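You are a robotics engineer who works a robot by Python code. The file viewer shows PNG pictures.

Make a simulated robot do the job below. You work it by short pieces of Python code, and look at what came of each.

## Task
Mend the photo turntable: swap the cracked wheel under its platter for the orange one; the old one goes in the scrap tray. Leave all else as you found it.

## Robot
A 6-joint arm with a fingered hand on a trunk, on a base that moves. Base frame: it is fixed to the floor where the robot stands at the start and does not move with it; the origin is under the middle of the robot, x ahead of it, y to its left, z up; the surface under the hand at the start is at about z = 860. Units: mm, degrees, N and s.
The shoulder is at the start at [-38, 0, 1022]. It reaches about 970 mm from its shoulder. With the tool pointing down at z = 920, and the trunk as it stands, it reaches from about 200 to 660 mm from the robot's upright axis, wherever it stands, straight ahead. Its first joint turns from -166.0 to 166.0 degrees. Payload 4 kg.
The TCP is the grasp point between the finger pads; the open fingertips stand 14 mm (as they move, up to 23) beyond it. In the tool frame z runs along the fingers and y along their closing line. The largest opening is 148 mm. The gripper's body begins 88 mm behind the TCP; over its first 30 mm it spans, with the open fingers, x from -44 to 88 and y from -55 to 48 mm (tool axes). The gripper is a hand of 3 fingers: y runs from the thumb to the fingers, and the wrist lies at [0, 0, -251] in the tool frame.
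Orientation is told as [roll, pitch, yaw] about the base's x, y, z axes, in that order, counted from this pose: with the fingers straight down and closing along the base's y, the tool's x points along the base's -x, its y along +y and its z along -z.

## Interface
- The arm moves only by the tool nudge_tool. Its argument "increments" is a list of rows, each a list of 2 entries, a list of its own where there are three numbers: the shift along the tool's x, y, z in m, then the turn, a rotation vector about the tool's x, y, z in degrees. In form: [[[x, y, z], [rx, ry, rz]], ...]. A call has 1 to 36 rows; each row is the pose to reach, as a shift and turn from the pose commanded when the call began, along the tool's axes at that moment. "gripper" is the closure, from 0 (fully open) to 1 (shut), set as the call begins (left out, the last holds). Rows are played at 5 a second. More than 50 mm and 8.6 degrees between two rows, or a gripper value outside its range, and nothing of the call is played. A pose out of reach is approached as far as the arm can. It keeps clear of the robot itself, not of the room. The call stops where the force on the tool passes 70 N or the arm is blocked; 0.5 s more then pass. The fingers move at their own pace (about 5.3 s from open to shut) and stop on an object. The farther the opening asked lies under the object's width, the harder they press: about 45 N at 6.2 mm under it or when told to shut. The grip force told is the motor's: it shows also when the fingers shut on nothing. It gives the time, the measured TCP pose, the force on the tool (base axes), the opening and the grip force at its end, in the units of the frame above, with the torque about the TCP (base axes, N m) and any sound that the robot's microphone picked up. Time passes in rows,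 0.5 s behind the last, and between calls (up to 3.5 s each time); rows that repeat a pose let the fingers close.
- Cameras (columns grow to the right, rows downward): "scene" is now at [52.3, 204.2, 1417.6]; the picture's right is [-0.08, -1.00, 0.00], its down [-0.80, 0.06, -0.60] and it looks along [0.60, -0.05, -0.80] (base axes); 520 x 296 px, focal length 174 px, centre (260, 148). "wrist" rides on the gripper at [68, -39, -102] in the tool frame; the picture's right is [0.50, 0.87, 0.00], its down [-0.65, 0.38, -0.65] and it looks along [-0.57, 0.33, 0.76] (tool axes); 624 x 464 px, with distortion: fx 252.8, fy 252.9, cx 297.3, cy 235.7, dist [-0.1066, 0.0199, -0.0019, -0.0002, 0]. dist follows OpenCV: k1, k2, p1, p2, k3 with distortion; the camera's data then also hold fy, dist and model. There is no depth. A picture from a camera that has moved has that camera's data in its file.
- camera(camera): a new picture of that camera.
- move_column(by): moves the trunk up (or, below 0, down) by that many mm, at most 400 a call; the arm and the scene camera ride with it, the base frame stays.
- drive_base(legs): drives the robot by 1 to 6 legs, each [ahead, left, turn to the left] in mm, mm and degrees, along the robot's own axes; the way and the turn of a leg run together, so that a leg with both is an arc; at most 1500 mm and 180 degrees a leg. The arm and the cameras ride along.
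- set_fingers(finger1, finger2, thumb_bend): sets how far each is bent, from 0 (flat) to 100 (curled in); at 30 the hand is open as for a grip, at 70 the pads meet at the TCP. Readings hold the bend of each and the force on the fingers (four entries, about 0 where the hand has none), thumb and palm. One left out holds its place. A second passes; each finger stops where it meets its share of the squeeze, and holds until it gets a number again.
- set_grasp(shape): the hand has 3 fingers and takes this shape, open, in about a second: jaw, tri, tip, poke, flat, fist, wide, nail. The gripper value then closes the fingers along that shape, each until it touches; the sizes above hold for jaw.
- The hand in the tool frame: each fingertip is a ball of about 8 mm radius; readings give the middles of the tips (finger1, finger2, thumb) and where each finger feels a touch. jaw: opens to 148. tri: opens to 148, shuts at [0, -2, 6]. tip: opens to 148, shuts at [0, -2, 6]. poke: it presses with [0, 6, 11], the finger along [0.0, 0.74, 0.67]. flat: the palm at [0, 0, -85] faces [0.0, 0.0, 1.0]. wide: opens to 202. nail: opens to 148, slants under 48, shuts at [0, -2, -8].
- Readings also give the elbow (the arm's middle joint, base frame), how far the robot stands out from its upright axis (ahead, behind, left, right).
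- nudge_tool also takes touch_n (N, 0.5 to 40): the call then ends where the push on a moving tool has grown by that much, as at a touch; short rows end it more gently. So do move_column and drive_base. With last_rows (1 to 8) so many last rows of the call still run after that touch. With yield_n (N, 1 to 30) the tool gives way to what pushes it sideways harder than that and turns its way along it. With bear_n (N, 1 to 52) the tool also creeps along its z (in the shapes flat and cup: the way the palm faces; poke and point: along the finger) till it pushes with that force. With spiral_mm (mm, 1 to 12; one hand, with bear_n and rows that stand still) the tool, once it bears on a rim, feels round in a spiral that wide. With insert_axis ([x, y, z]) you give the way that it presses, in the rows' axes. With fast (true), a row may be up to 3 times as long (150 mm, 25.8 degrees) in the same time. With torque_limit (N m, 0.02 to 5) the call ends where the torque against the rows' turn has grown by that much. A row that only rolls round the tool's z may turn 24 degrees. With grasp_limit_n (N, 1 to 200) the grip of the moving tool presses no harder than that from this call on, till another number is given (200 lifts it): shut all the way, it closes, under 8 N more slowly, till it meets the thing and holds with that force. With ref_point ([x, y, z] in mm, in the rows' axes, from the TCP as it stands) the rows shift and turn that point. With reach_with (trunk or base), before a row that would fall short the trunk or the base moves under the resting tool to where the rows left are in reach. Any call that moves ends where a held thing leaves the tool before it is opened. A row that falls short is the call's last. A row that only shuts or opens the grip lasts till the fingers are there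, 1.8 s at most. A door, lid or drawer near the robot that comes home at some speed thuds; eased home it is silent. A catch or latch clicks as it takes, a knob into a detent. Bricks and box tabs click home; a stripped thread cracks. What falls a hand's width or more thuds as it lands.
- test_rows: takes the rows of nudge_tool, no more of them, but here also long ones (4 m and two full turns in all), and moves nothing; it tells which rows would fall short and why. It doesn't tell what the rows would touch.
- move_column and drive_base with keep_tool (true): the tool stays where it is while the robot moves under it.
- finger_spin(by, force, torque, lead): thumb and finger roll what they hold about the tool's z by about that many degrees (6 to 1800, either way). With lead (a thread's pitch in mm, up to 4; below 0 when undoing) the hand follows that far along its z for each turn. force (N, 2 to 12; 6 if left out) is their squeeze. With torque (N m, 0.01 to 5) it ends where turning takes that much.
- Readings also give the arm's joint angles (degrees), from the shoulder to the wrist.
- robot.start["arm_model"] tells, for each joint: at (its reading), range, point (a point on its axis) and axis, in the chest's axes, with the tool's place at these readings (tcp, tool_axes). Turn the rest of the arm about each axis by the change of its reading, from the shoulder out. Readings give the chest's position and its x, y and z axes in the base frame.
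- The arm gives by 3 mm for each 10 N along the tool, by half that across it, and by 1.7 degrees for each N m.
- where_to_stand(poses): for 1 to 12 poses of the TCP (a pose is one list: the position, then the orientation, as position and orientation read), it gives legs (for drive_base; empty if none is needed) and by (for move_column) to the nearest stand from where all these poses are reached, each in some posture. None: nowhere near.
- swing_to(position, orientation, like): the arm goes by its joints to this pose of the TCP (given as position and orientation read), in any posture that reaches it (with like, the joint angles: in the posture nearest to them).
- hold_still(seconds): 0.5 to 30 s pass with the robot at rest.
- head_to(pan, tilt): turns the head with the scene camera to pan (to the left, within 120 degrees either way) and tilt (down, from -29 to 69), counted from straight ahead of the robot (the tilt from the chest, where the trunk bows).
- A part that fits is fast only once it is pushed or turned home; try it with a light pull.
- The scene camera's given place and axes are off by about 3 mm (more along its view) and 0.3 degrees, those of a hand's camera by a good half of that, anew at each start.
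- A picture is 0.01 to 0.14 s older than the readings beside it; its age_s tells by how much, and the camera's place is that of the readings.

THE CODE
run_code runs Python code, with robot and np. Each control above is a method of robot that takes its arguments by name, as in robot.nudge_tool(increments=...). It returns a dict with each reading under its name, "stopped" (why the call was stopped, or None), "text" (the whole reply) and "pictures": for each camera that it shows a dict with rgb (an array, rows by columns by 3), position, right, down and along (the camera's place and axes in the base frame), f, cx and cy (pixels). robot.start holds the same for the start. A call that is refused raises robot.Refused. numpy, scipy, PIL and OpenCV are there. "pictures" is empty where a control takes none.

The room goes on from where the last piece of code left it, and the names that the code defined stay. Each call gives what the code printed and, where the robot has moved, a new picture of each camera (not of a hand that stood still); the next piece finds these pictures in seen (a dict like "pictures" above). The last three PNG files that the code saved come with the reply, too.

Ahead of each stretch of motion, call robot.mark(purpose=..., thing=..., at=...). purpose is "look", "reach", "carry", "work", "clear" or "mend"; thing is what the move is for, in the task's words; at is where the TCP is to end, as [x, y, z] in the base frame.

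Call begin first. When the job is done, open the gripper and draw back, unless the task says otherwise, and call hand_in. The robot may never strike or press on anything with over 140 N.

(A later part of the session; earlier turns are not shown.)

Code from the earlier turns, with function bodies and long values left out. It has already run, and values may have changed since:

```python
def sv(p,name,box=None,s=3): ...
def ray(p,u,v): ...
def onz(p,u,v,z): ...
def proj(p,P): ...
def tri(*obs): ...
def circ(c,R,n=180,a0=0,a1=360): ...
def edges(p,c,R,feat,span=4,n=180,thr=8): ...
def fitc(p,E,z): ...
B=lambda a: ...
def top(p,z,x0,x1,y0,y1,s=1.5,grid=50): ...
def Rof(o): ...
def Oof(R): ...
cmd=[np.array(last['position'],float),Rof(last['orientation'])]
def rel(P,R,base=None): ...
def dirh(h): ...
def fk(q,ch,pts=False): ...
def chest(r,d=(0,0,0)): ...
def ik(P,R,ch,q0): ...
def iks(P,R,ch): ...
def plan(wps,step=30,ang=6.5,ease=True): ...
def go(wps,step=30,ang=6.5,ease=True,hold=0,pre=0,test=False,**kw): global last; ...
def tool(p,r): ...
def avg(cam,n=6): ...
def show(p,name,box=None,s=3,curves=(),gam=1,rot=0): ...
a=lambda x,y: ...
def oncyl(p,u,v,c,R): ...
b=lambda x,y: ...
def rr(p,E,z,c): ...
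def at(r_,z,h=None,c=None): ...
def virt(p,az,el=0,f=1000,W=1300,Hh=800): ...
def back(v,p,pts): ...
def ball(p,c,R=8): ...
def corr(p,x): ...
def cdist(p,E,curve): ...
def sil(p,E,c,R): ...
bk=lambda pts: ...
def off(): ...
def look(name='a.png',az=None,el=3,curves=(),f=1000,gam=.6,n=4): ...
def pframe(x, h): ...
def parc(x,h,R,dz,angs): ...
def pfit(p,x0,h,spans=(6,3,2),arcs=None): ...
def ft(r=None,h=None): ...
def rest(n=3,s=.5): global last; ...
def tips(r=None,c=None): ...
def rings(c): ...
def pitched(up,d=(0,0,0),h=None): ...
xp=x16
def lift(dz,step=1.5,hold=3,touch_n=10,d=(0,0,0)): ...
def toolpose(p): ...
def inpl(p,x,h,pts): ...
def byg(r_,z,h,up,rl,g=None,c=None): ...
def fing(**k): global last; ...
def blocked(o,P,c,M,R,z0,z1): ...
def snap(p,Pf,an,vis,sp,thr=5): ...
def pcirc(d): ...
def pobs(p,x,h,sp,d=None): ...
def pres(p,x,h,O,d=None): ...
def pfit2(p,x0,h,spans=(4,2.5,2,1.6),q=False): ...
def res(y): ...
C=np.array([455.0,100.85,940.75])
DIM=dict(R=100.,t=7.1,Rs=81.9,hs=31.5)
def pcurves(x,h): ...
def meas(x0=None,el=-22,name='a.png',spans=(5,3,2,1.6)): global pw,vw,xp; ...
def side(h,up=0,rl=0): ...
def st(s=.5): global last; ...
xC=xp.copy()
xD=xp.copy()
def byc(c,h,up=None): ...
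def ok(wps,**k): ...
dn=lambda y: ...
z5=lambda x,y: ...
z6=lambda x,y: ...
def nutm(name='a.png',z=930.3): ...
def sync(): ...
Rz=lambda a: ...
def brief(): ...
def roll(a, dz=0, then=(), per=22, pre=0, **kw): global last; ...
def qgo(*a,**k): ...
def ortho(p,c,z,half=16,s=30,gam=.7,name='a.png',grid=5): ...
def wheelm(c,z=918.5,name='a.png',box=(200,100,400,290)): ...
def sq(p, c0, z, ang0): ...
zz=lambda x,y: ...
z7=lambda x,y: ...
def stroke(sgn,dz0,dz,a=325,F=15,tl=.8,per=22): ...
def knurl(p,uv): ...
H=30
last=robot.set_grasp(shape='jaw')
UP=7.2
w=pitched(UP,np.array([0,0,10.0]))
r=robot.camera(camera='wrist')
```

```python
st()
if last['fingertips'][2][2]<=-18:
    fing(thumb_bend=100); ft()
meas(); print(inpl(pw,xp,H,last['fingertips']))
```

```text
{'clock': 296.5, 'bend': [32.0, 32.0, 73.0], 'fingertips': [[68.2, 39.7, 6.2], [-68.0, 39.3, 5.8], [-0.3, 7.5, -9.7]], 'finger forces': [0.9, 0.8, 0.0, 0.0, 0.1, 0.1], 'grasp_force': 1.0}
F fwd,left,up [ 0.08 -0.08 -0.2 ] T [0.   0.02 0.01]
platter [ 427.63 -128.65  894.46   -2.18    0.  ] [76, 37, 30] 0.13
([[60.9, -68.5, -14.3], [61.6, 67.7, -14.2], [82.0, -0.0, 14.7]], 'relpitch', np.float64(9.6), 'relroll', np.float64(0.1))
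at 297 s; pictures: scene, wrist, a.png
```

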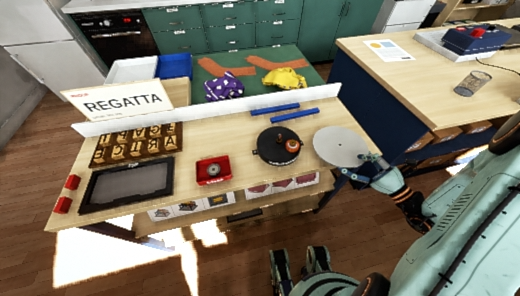

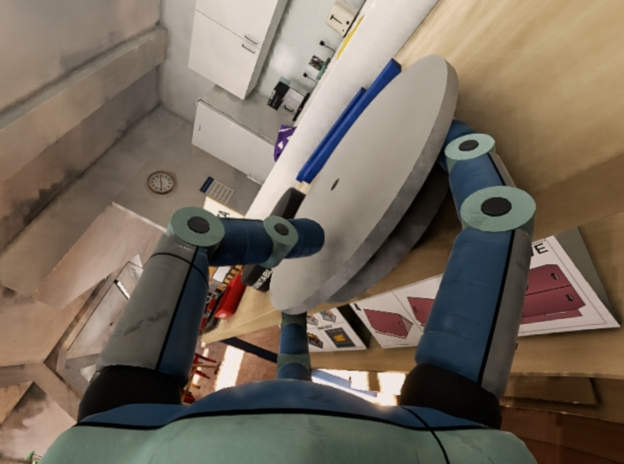

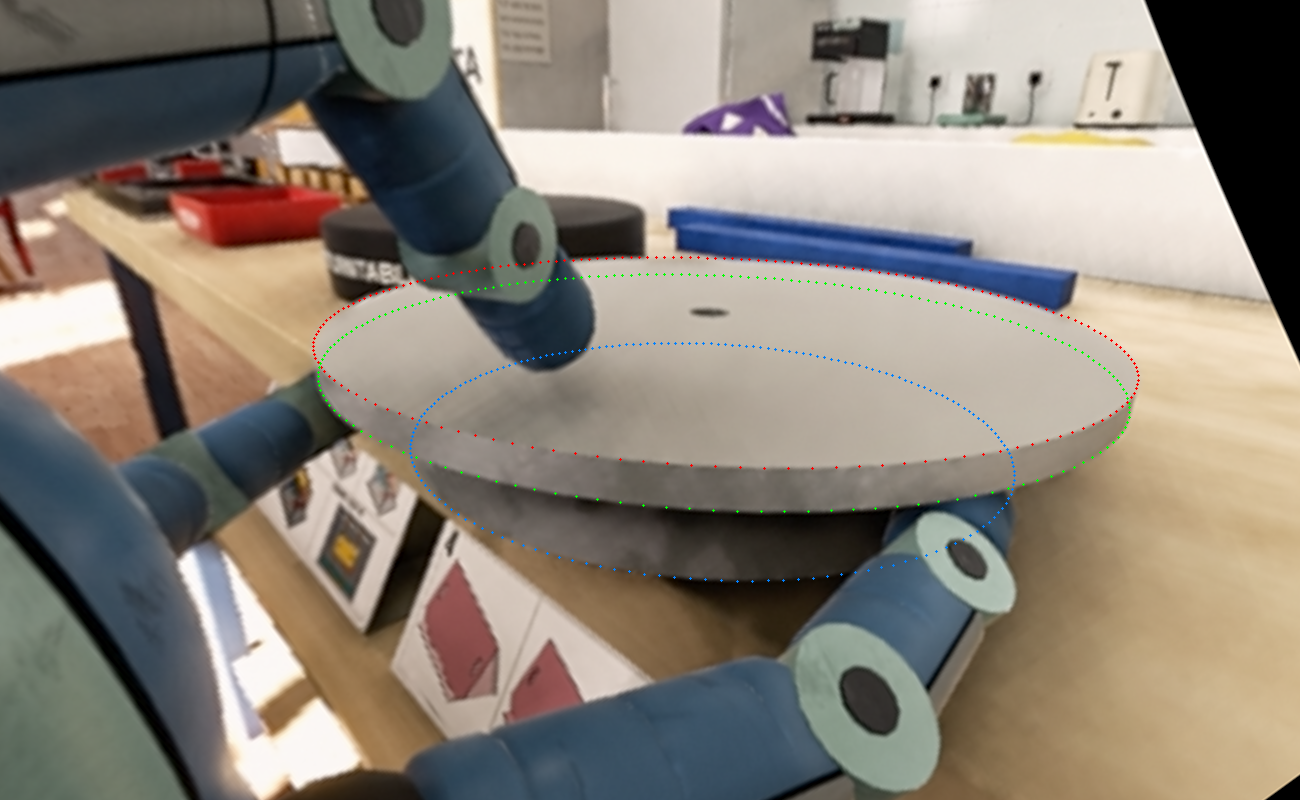

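```python
fing(thumb_bend=91); ft()
if last['fingertips'][2][2]<=-17:
    fing(thumb_bend=100); ft()
meas([427,-128,892,-0.5,0]); print(inpl(pw,xp,H,last['fingertips']))
```

```text
{'stopped': None, 'position': [364.1, -165.4, 920.5], 'orientation': [-97.3, 0.2, 120.1], 'bend': [31.0, 31.0, 97.0], 'fingertips': [[67.9, 41.9, 4.7], [-67.5, 41.8, 6.0], [-0.3, 20.4, -12.8]], 'touch': [[68.4, 36.1, 6.2], [-67.8, 35.0, 4.5], [0.2, 25.0, -13.9]], 'finger forces': [3.3, 3.0, 0.0, 0.0, 4.0, 0.0], 'grasp_force': 5.5}
F fwd,left,up [0.04 0.24 0.15] T [0.   0.08 0.03]
platter [ 426.95 -129.45  892.14   -0.49    0.  ] [79, 38, 25] 0.18
([[62.1, -68.1, -12.6], [61.1, 67.3, -12.5], [82.5, 0.1, 6.2]], 'relpitch', np.float64(7.7), 'relroll', np.float64(0.1))
at 298 s; pictures: scene, wrist, a.png
```

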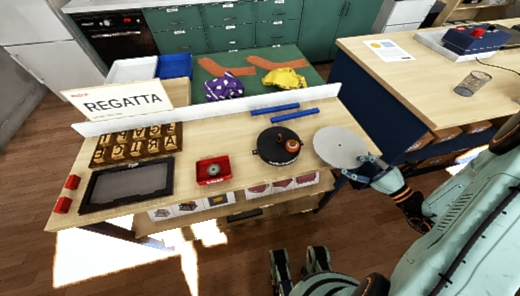

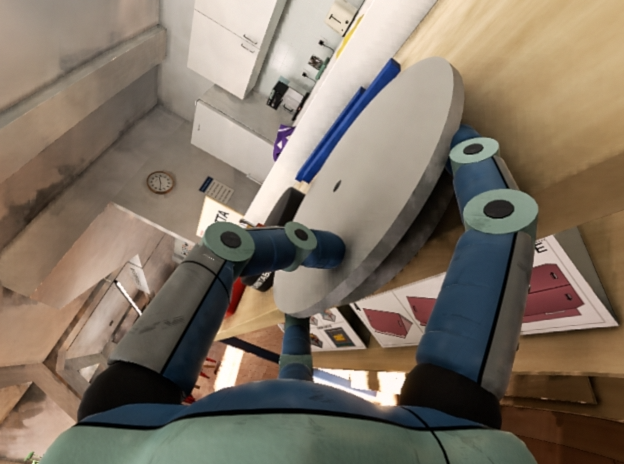

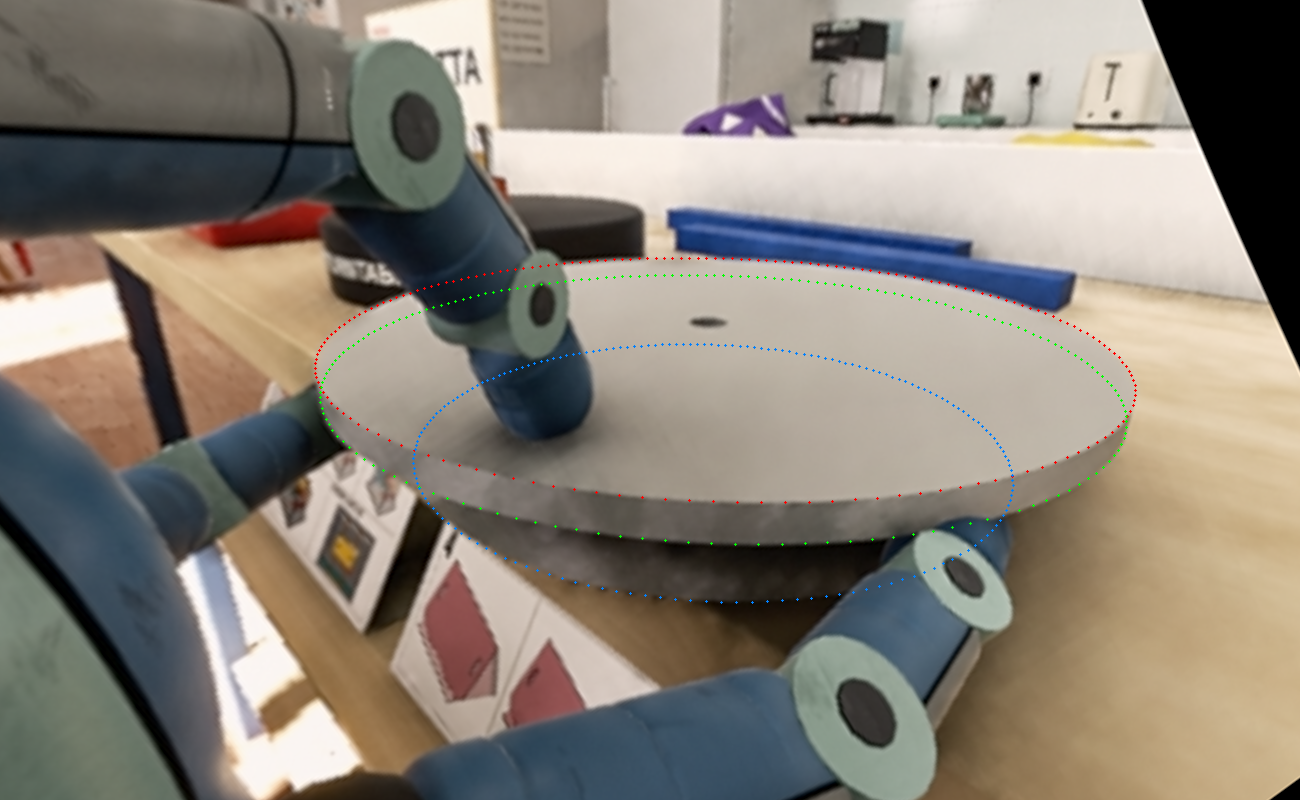

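```python
fing(thumb_bend=100); ft()
meas([427,-129,891,0,0]); print(inpl(pw,xp,H,last['fingertips']))
```

```text
{'stopped': None, 'position': [364.1, -165.4, 920.4], 'orientation': [-97.2, 0.2, 120.1], 'bend': [31.0, 31.0, 100.0], 'fingertips': [[68.4, 42.5, 4.9], [-68.8, 42.4, 5.4], [0.8, 21.5, -14.1]], 'touch': [[68.6, 37.4, 3.1], [-68.1, 36.4, 2.8], [-0.1, 28.2, -15.2]], 'finger forces': [4.7, 4.7, 0.0, 0.0, 6.8, 0.1], 'grasp_force': 8.0}
F fwd,left,up [-0.4   0.29  0.  ] T [-0.    0.15  0.  ]
platter [ 426.35 -130.01  891.17    0.1     0.07] [77, 34, 17] 0.11
([[61.3, -68.5, -11.6], [61.1, 68.7, -11.7], [82.9, -0.9, 6.8]], 'relpitch', np.float64(7.0), 'relroll', np.float64(0.1))
at 299 s; pictures: scene, wrist, a.png
```

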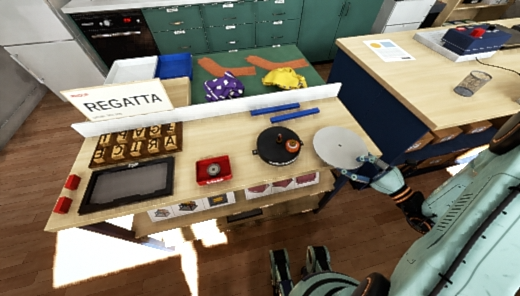

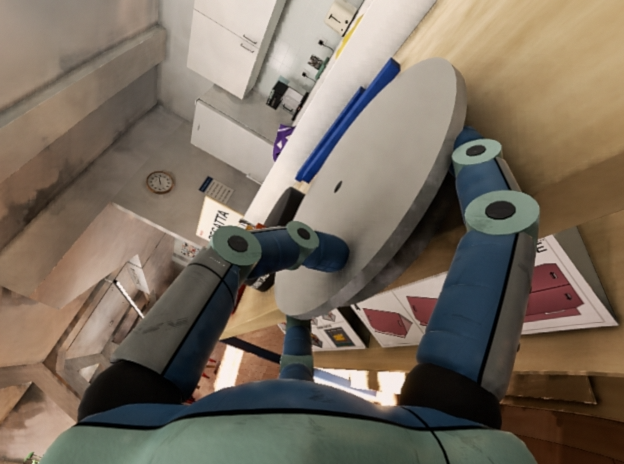

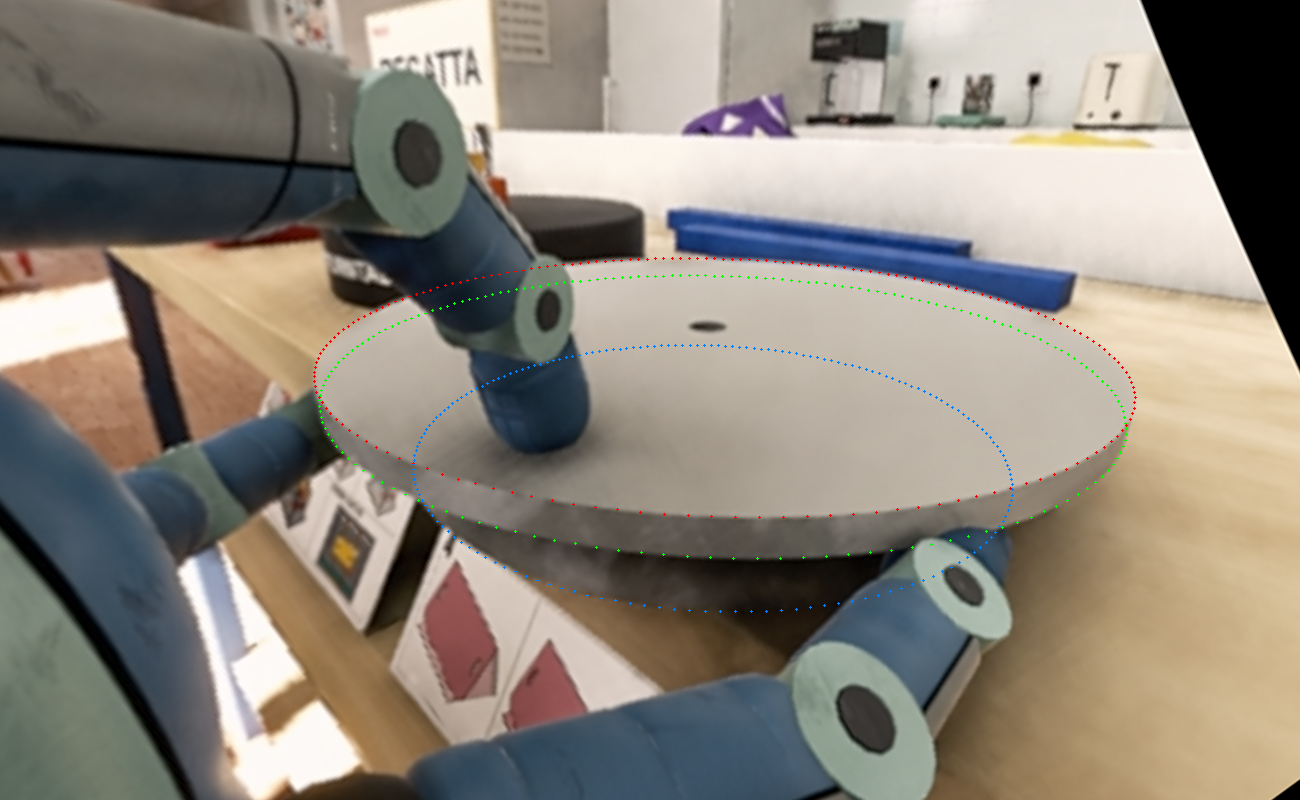

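```python
robot.mark(purpose='carry',thing='platter',at=[406.5,50.0,971.0])
qgo([(cmd[0]+[0,0,9],cmd[1])],step=3); ft()
meas([426.3,-130,898,0,0]); print(inpl(pw,xp,H,last['fingertips']))
```

```text
{'position': [364.6, -166.0, 930.0], 'orientation': [-97.1, 0.1, 120.1], 'contact_force': [0.4, -0.3, -2.6], 'ft_torque': [-0.1, 0.17, 0.02], 'opening': 58.8, 'grasp_force': 8.3, 'finger forces': [4.8, 4.8, 0.1, 0.0, 6.8, 0.0], 'fingertips': [[68.6, 44.2, 5.6], [-68.3, 44.1, 4.4], [0.3, 21.9, -14.2]], 'touch': [[67.9, 37.9, 6.6], [-67.2, 38.4, 5.9], [0.1, 26.6, -15.5]]} j6 1.2
F fwd,left,up [ 0.2  -0.46 -2.6 ] T [-0.    0.2   0.02]
platter [ 426.32 -130.04  895.81   -3.28   -0.18] [85, 35, 24] 0.2
([[60.1, -68.7, -12.8], [61.6, 68.2, -12.9], [83.7, -0.5, 5.6]], 'relpitch', np.float64(10.3), 'relroll', np.float64(-0.0))
at 300 s; pictures: scene, wrist, a.png
```

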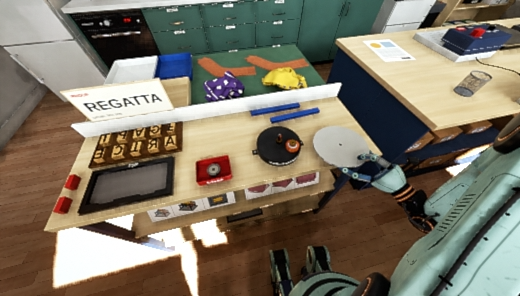

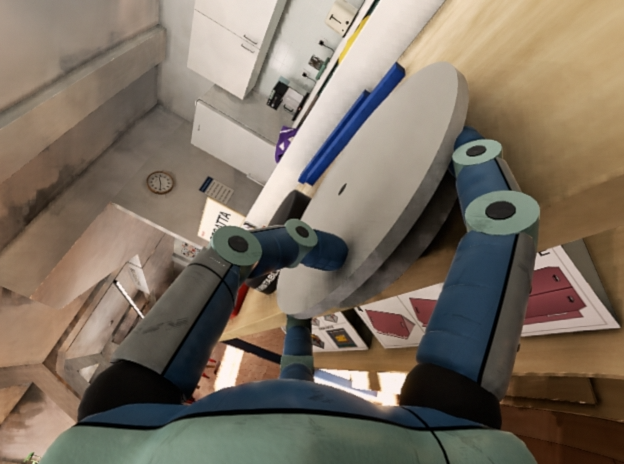

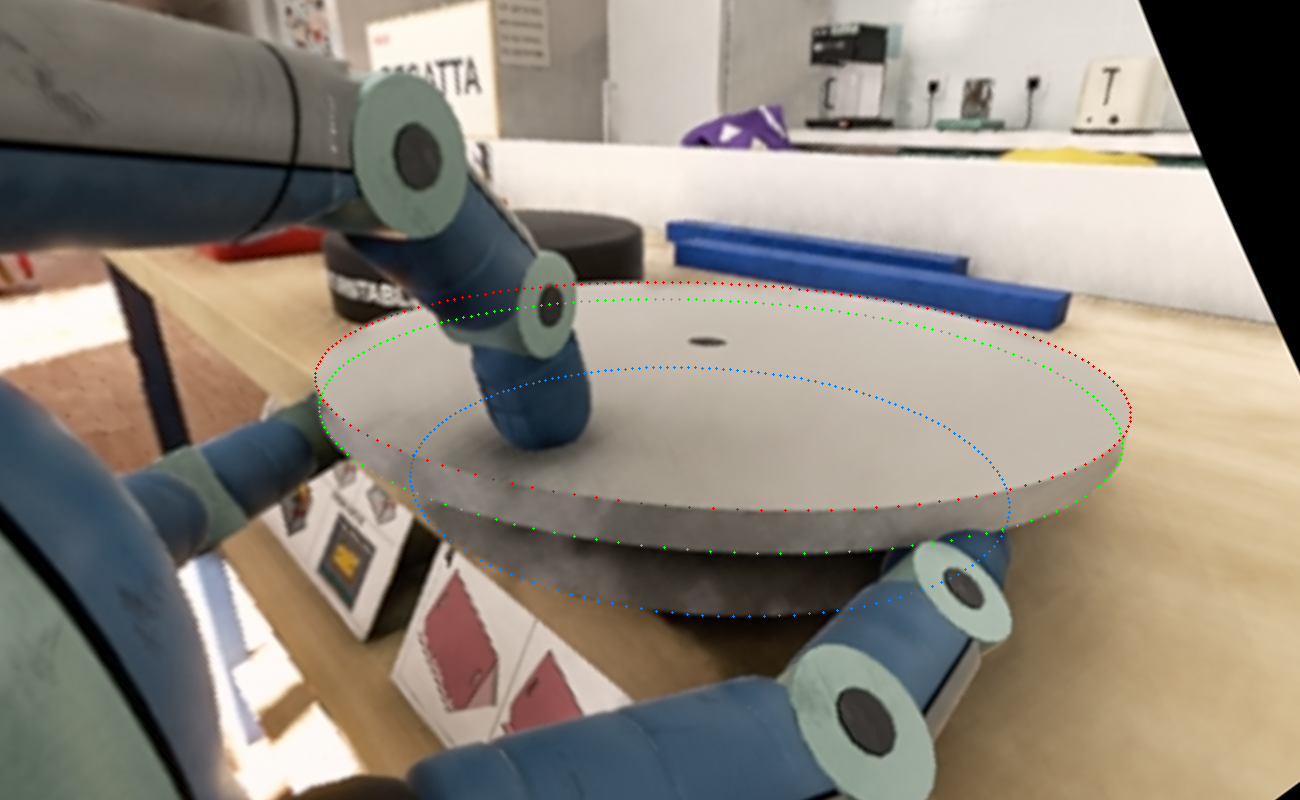

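```python
fing(thumb_bend=100); ft()
meas([426.3,-130,896.5,-2,0]); print(inpl(pw,xp,H,last['fingertips']))
```

```text
{'stopped': None, 'position': [364.6, -166.2, 930.5], 'orientation': [-97.4, 0.2, 120.2], 'bend': [31.0, 30.0, 100.0], 'fingertips': [[67.7, 44.6, 3.4], [-68.3, 44.1, 4.4], [-0.3, 21.0, -14.2]], 'touch': [[67.7, 38.6, 5.5], [-67.4, 38.4, 6.7], [-0.7, 27.0, -14.8]], 'finger forces': [4.7, 4.6, 0.1, 0.0, 6.5, 0.0], 'grasp_force': 7.7}
F fwd,left,up [-0.   -0.1  -2.87] T [-0.01  0.22  0.  ]
platter [ 427.19 -128.07  897.46   -2.34    0.04] [75, 37, 27] 0.18
([[62.4, -67.7, -13.4], [61.7, 68.3, -12.7], [83.9, 0.2, 6.8]], 'relpitch', np.float64(9.8), 'relroll', np.float64(-0.0))
at 301 s; pictures: scene, wrist, a.png
```

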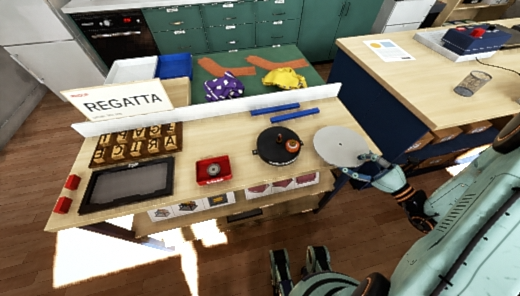

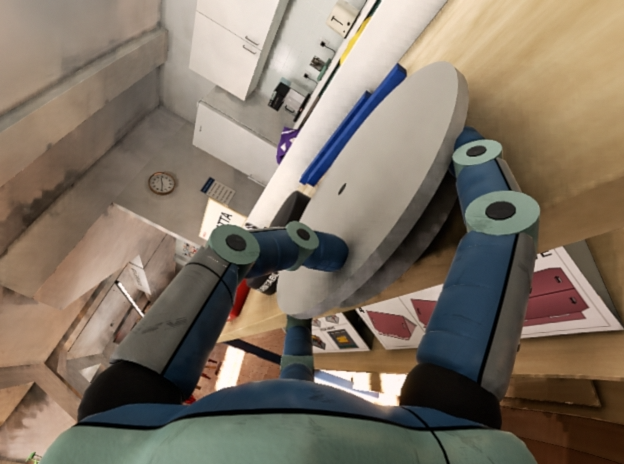

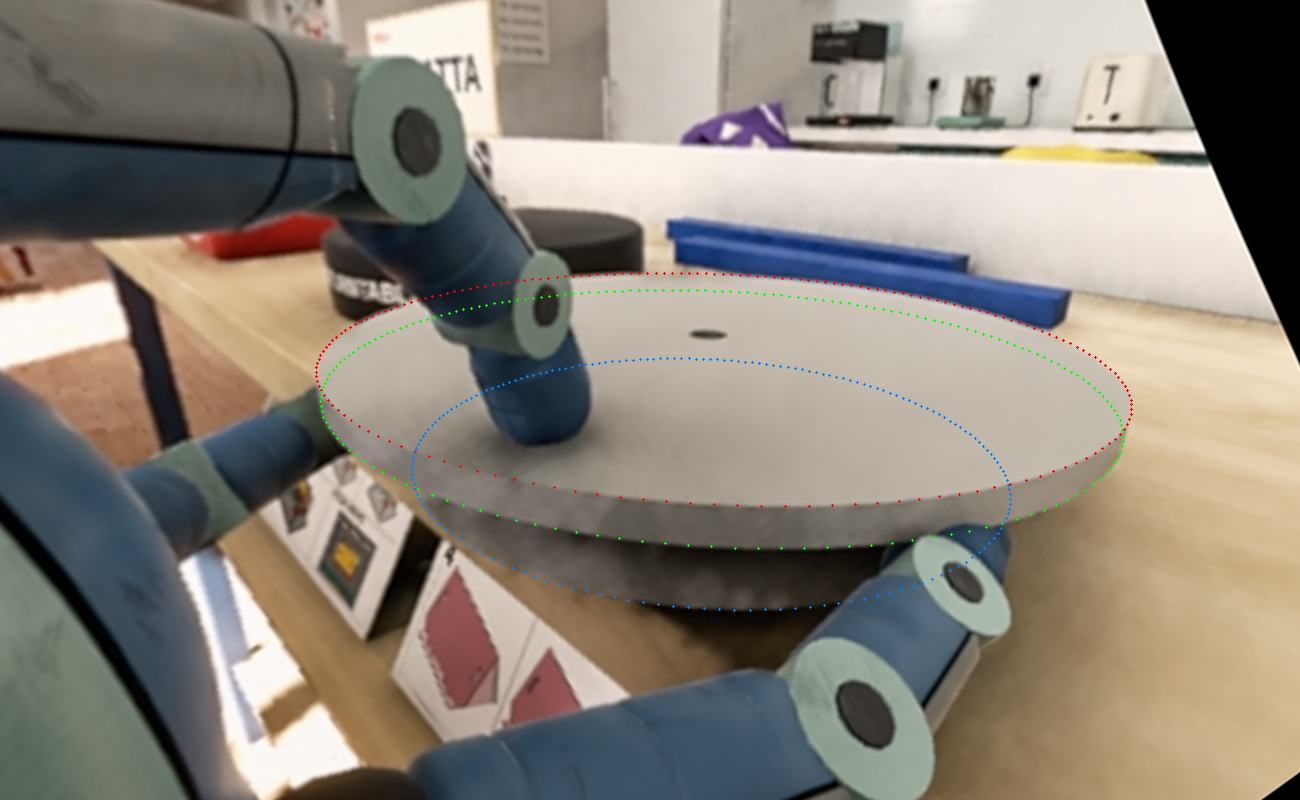

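```python
UP=8.2
qgo([pitched(UP,np.array([0,0,3.0]))],step=1,ang=1,grasp_limit_n=19); ft()
meas([427,-129,900,-0.5,0]); print(inpl(pw,xp,H,last['fingertips']))
```

```text
{'position': [364.4, -165.3, 933.3], 'orientation': [-98.4, -0.1, 120.0], 'contact_force': [0.5, -1.1, -2.4], 'ft_torque': [-0.11, 0.16, 0.02], 'opening': 60.6, 'grasp_force': 8.1, 'finger forces': [4.7, 4.6, 0.1, 0.0, 6.7, 0.0], 'fingertips': [[67.7, 44.6, 3.4], [-68.9, 44.6, 5.4], [-0.3, 22.4, -20.1]], 'touch': [[68.9, 37.8, 4.4], [-67.7, 38.5, 3.0], [0.1, 27.2, -16.8]]} j6 1.0
F fwd,left,up [-0.12 -1.2  -2.4 ] T [-0.02  0.19  0.02]
platter [ 425.61 -128.15  903.37    0.19    0.13] [76, 36, 26] 0.11
([[62.2, -67.7, -13.4], [60.4, 68.9, -13.1], [88.7, 0.3, 5.2]], 'relpitch', np.float64(8.2), 'relroll', np.float64(-0.0))
at 302 s; pictures: scene, wrist, a.png
```

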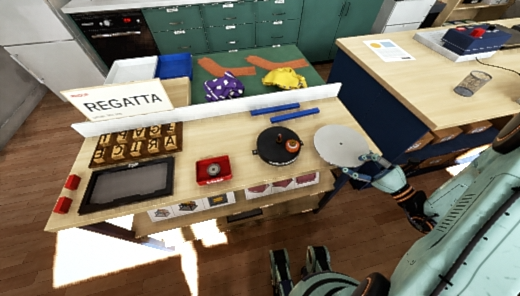

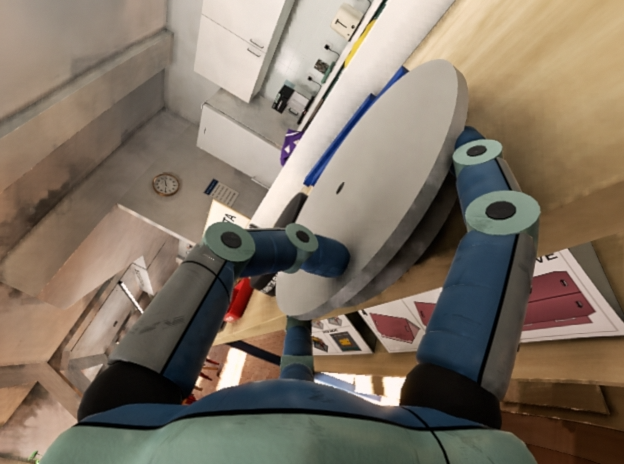

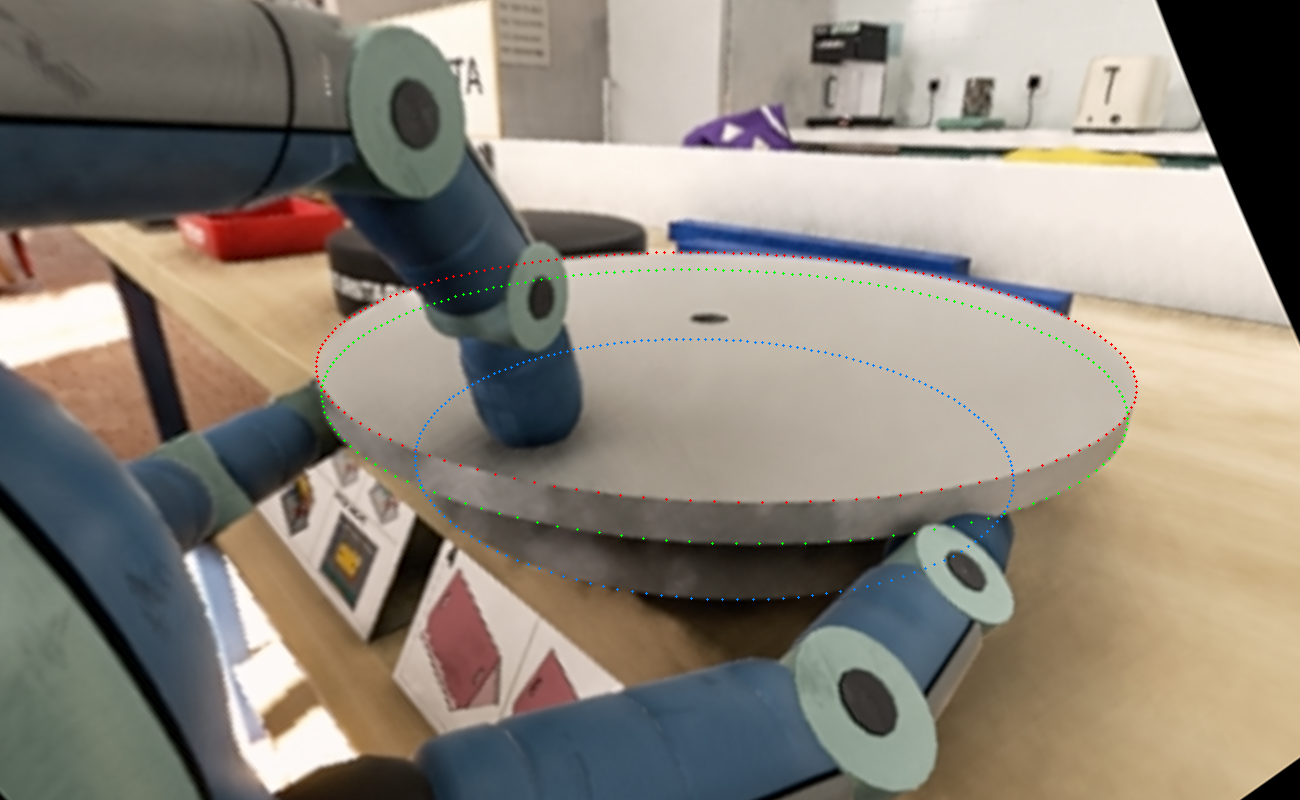

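```python
st(); print(last['touch'])
st(); print(last['touch'])
meas(); print(inpl(pw,xp,H,last['fingertips']))
```

```text
{'clock': 302.3, 'bend': [31.0, 30.0, 97.0], 'fingertips': [[67.7, 44.6, 3.4], [-68.9, 44.6, 5.4], [-0.3, 22.4, -20.1]], 'finger forces': [5.1, 5.1, 0.0, 0.0, 7.4, 0.0], 'grasp_force': 8.4}
F fwd,left,up [ 0.24 -0.01 -2.73] T [0.02 0.15 0.  ]
[[67.9, 37.7, 2.6], [-68.2, 37.8, 2.5], [0.0, 28.1, -18.0]]
{'clock': 302.8, 'bend': [31.0, 30.0, 97.0], 'fingertips': [[67.7, 44.6, 3.4], [-68.9, 44.6, 5.4], [-1.0, 21.3, -19.0]], 'finger forces': [5.1, 5.0, 0.1, 0.0, 7.3, 0.0], 'grasp_force': 8.3}
F fwd,left,up [-0.2  -0.28 -2.89] T [-0.03  0.19 -0.02]
[[67.9, 37.3, 5.5], [-68.5, 38.1, 3.9], [0.3, 26.9, -18.0]]
platter [ 425.77 -127.97  903.71    0.72    0.21] [75, 35, 25] 0.19
([[62.6, -67.8, -13.1], [60.8, 68.9, -13.0], [88.0, 0.9, 6.9]], 'relpitch', np.float64(7.6), 'relroll', np.float64(0.1))
at 303 s; pictures: scene, wrist, a.png
```

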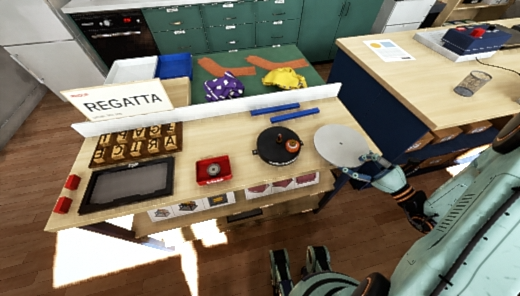

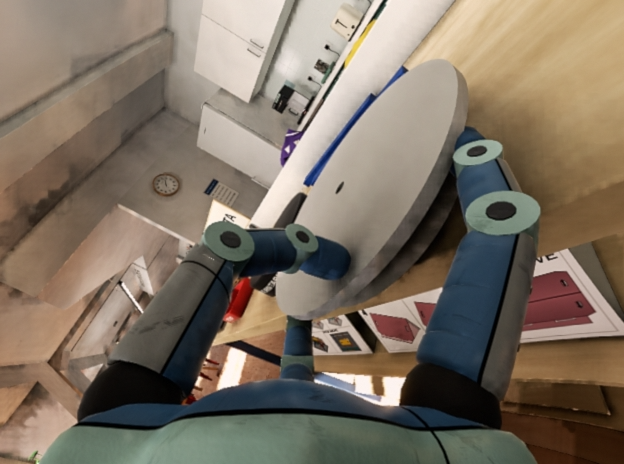

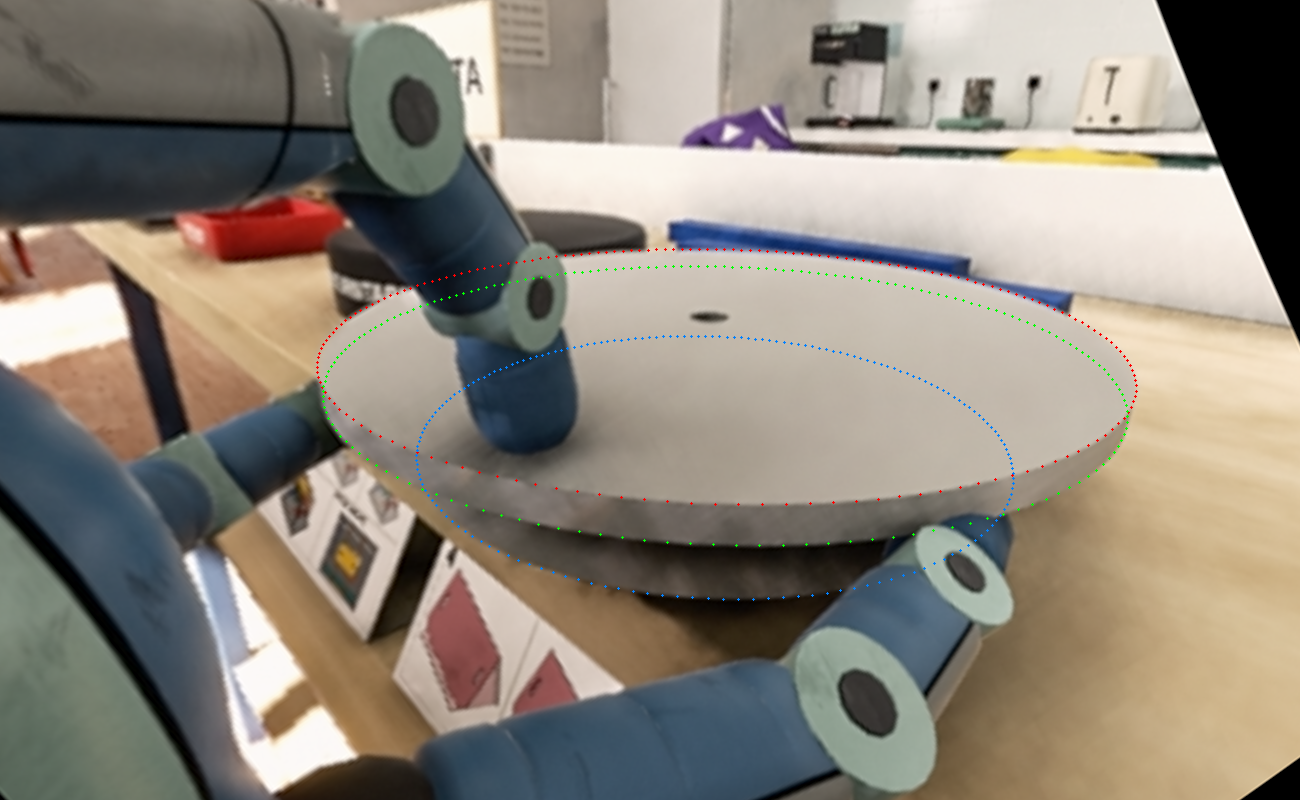

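```python
print(DIM)
meas(); print(inpl(pw,xp,H,last['fingertips']))
PC=cmd[1].T@(xp[:3]-cmd[0]); print(PC, off())
UPn=7.6
W=[byc((427,-118,965),31,UPn),byc((440,-20,990),39,UPn),byc((454.6,100.6,988.5),47,UPn)]
ok(W,step=14)
```

```text
{'R': 100.0, 't': 7.1, 'Rs': 81.9, 'hs': 31.5}
platter [ 425.77 -127.98  903.71    0.71    0.21] [75, 34, 25] 0.2
([[62.6, -67.7, -13.1], [60.8, 68.9, -13.0], [88.0, 0.9, 6.9]], 'relpitch', np.float64(7.6), 'relroll', np.float64(0.1))
[ 1.39 39.33 66.52] [ 1.1  -2.8   0.15]
21 every row is in reach
at 303 s; pictures: scene, wrist, a.png
```

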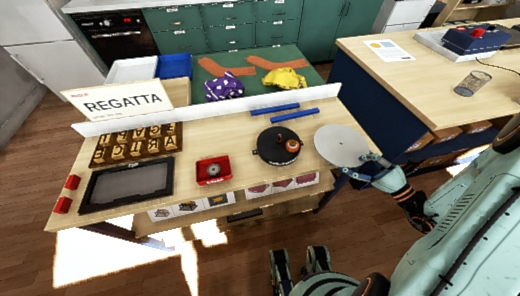

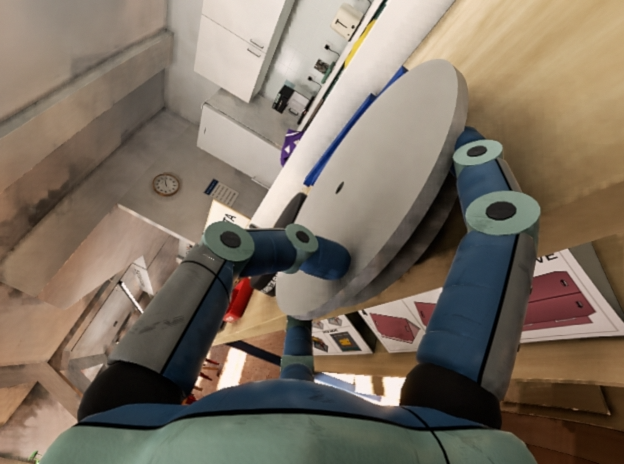

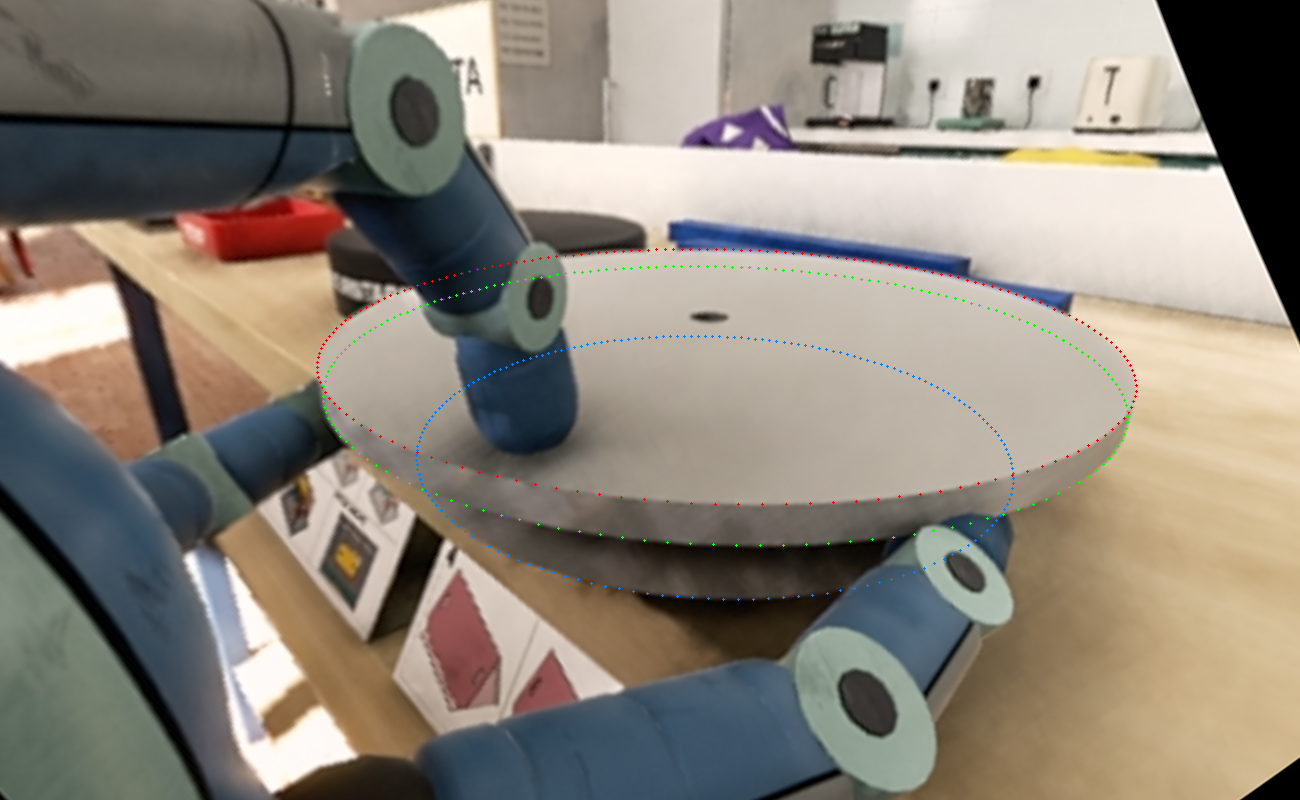

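```python
UP=UPn
qgo(W,step=14); H=47; ft()
meas([454.6,100.6,988.5,0,0]); print(inpl(pw,xp,H,last['fingertips']), off())
```

```text
{'position': [404.5, 46.4, 1018.5], 'orientation': [-97.7, 0.3, 136.7], 'contact_force': [-0.3, 0.5, -3.2], 'ft_torque': [-0.13, 0.13, 0.03], 'opening': 60.7, 'grasp_force': 8.5, 'finger forces': [4.9, 4.9, 0.0, 0.0, 6.9, 0.0], 'fingertips': [[67.7, 44.6, 3.4], [-68.9, 44.6, 5.4], [-1.0, 21.3, -19.0]], 'touch': [[67.7, 38.5, 5.1], [-68.7, 38.1, 4.1], [-0.3, 28.1, -18.5]]} j6 7.8
F fwd,left,up [ 0.16  0.56 -3.2 ] T [0.01 0.18 0.03]
platter [453.77  98.26 984.81  -2.    -0.17] [93, 33, 28] 0.17
([[62.6, -67.4, -13.0], [60.2, 69.2, -12.7], [88.4, 1.4, 6.2]], 'relpitch', np.float64(9.7), 'relroll', np.float64(0.0)) [-0.56 -3.12 -0.19]
at 307 s; pictures: scene, wrist, a.png
```

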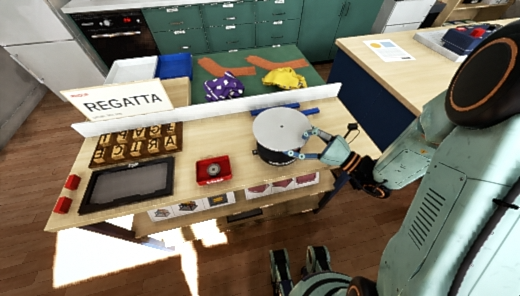

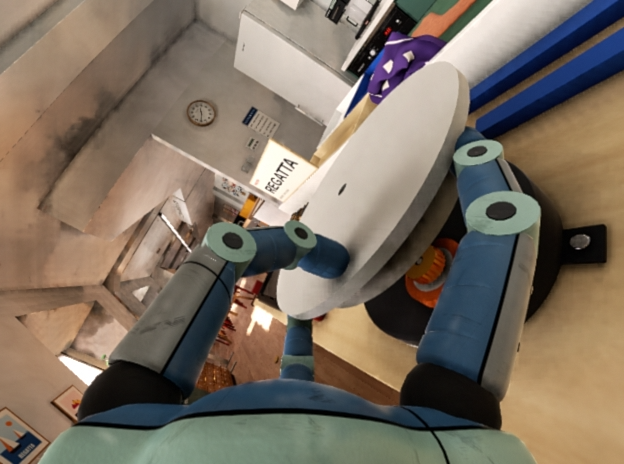

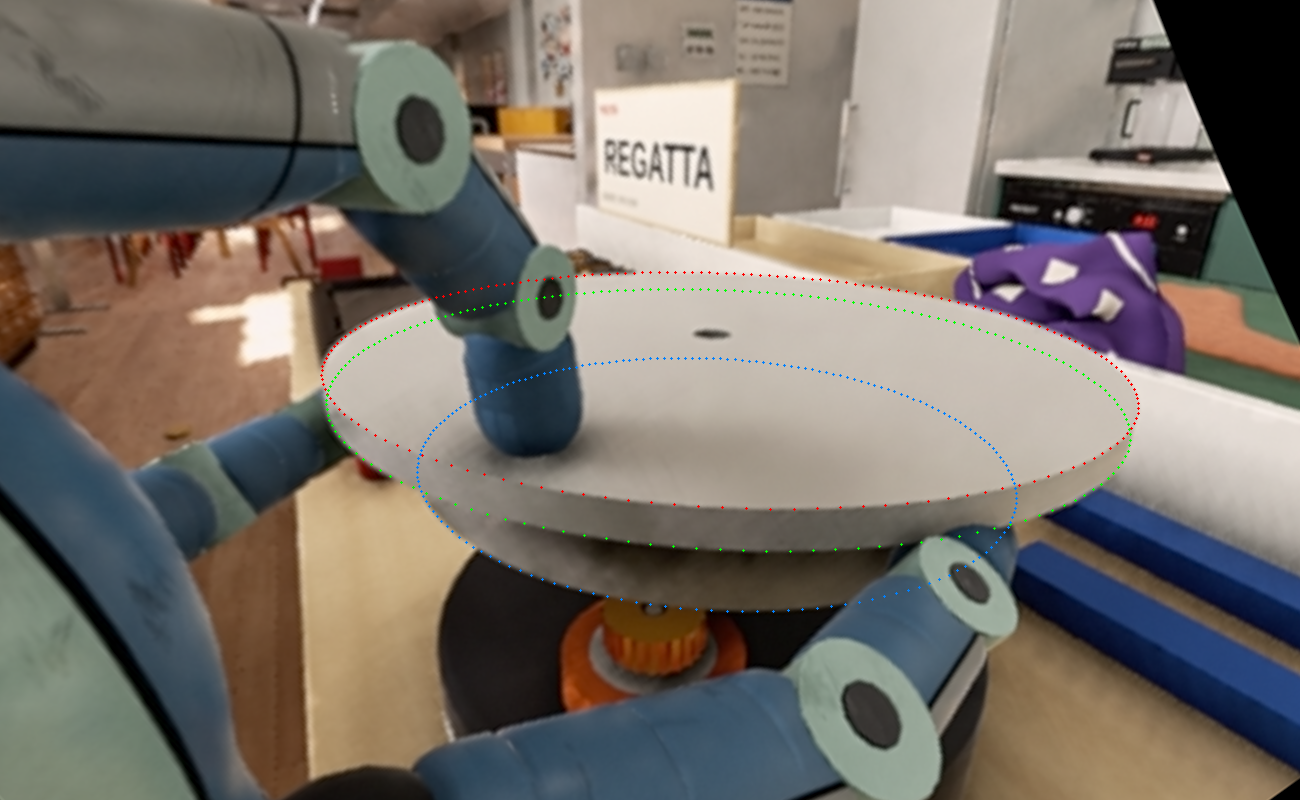

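```python
for i in range(2):
    meas(); print(inpl(pw,xp,H,last['fingertips']))
print(xC,xD,C)
```

```text
platter [453.78  98.3  984.78  -2.    -0.16] [93, 32, 28] 0.13
([[62.6, -67.4, -12.9], [60.3, 69.2, -12.7], [88.4, 1.4, 6.2]], 'relpitch', np.float64(9.7), 'relroll', np.float64(0.0))
platter [453.77  98.28 984.8   -2.    -0.17] [93, 32, 28] 0.18
([[62.6, -67.4, -13.0], [60.2, 69.2, -12.7], [88.4, 1.4, 6.2]], 'relpitch', np.float64(9.7), 'relroll', np.float64(0.0))
[454.58 101.23 953.93   1.18   0.35] [454.97 100.3  988.5    1.11   0.29] [455.   100.85 940.75]
at 307 s; pictures: a.png
```

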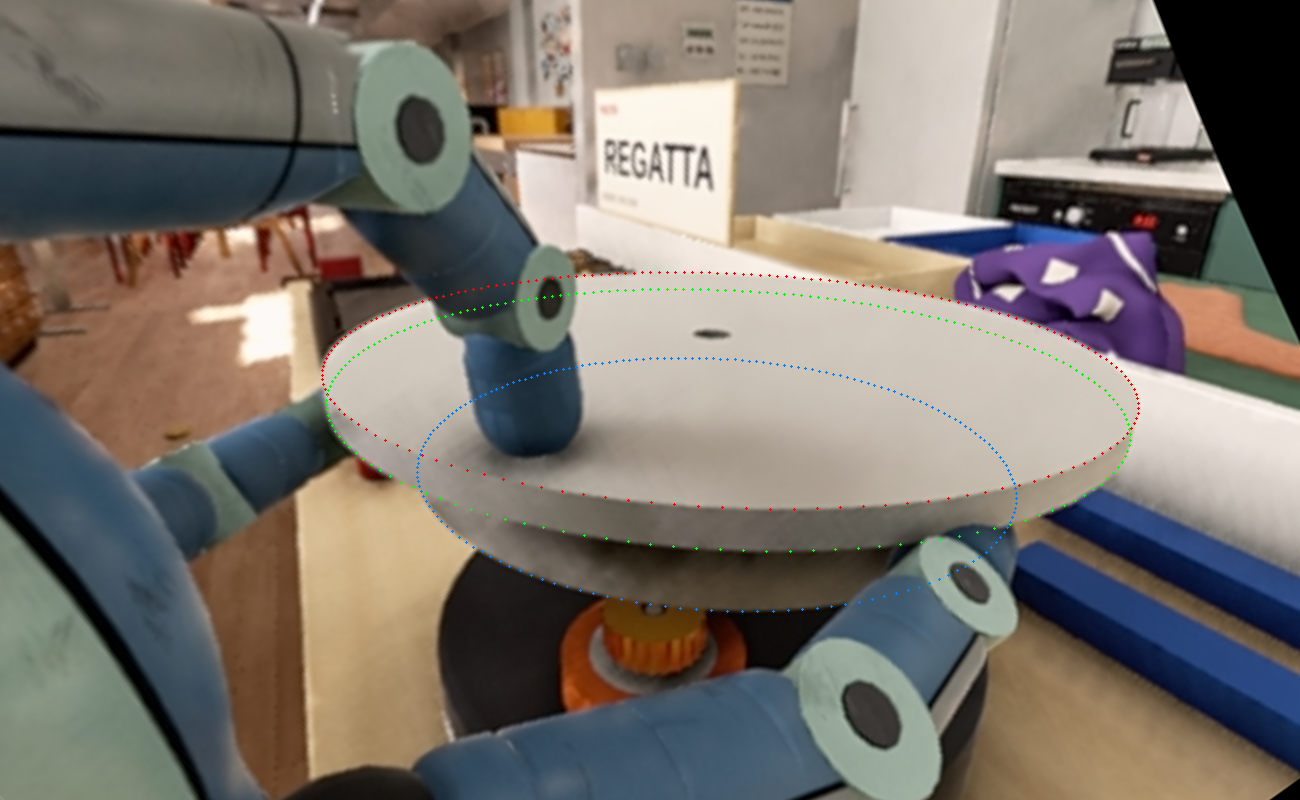

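```python
for i in range(2):
    st(); meas()
```

```text
{'clock': 307.9, 'bend': [31.0, 30.0, 97.0], 'fingertips': [[67.7, 44.6, 3.4], [-68.9, 44.6, 5.4], [0.1, 22.1, -20.5]], 'finger forces': [5.1, 5.1, 0.0, 0.0, 7.4, 0.0], 'grasp_force': 8.6}
F fwd,left,up [ 0.34 -0.1  -2.95] T [-0.01  0.19  0.01]
platter [453.87  98.26 986.59  -0.77  -0.17] [94, 31, 27] 0.16
{'clock': 308.4, 'bend': [31.0, 30.0, 97.0], 'fingertips': [[67.7, 44.6, 3.4], [-68.9, 44.6, 5.4], [0.3, 20.9, -19.2]], 'finger forces': [5.2, 5.2, 0.0, 0.1, 7.2, 0.0], 'grasp_force': 8.2}
F fwd,left,up [ 0.08 -0.2  -2.83] T [0.   0.23 0.05]
platter [453.78  98.22 987.49  -0.04  -0.22] [96, 31, 26] 0.18
at 308 s; pictures: scene, wrist, a.png
```

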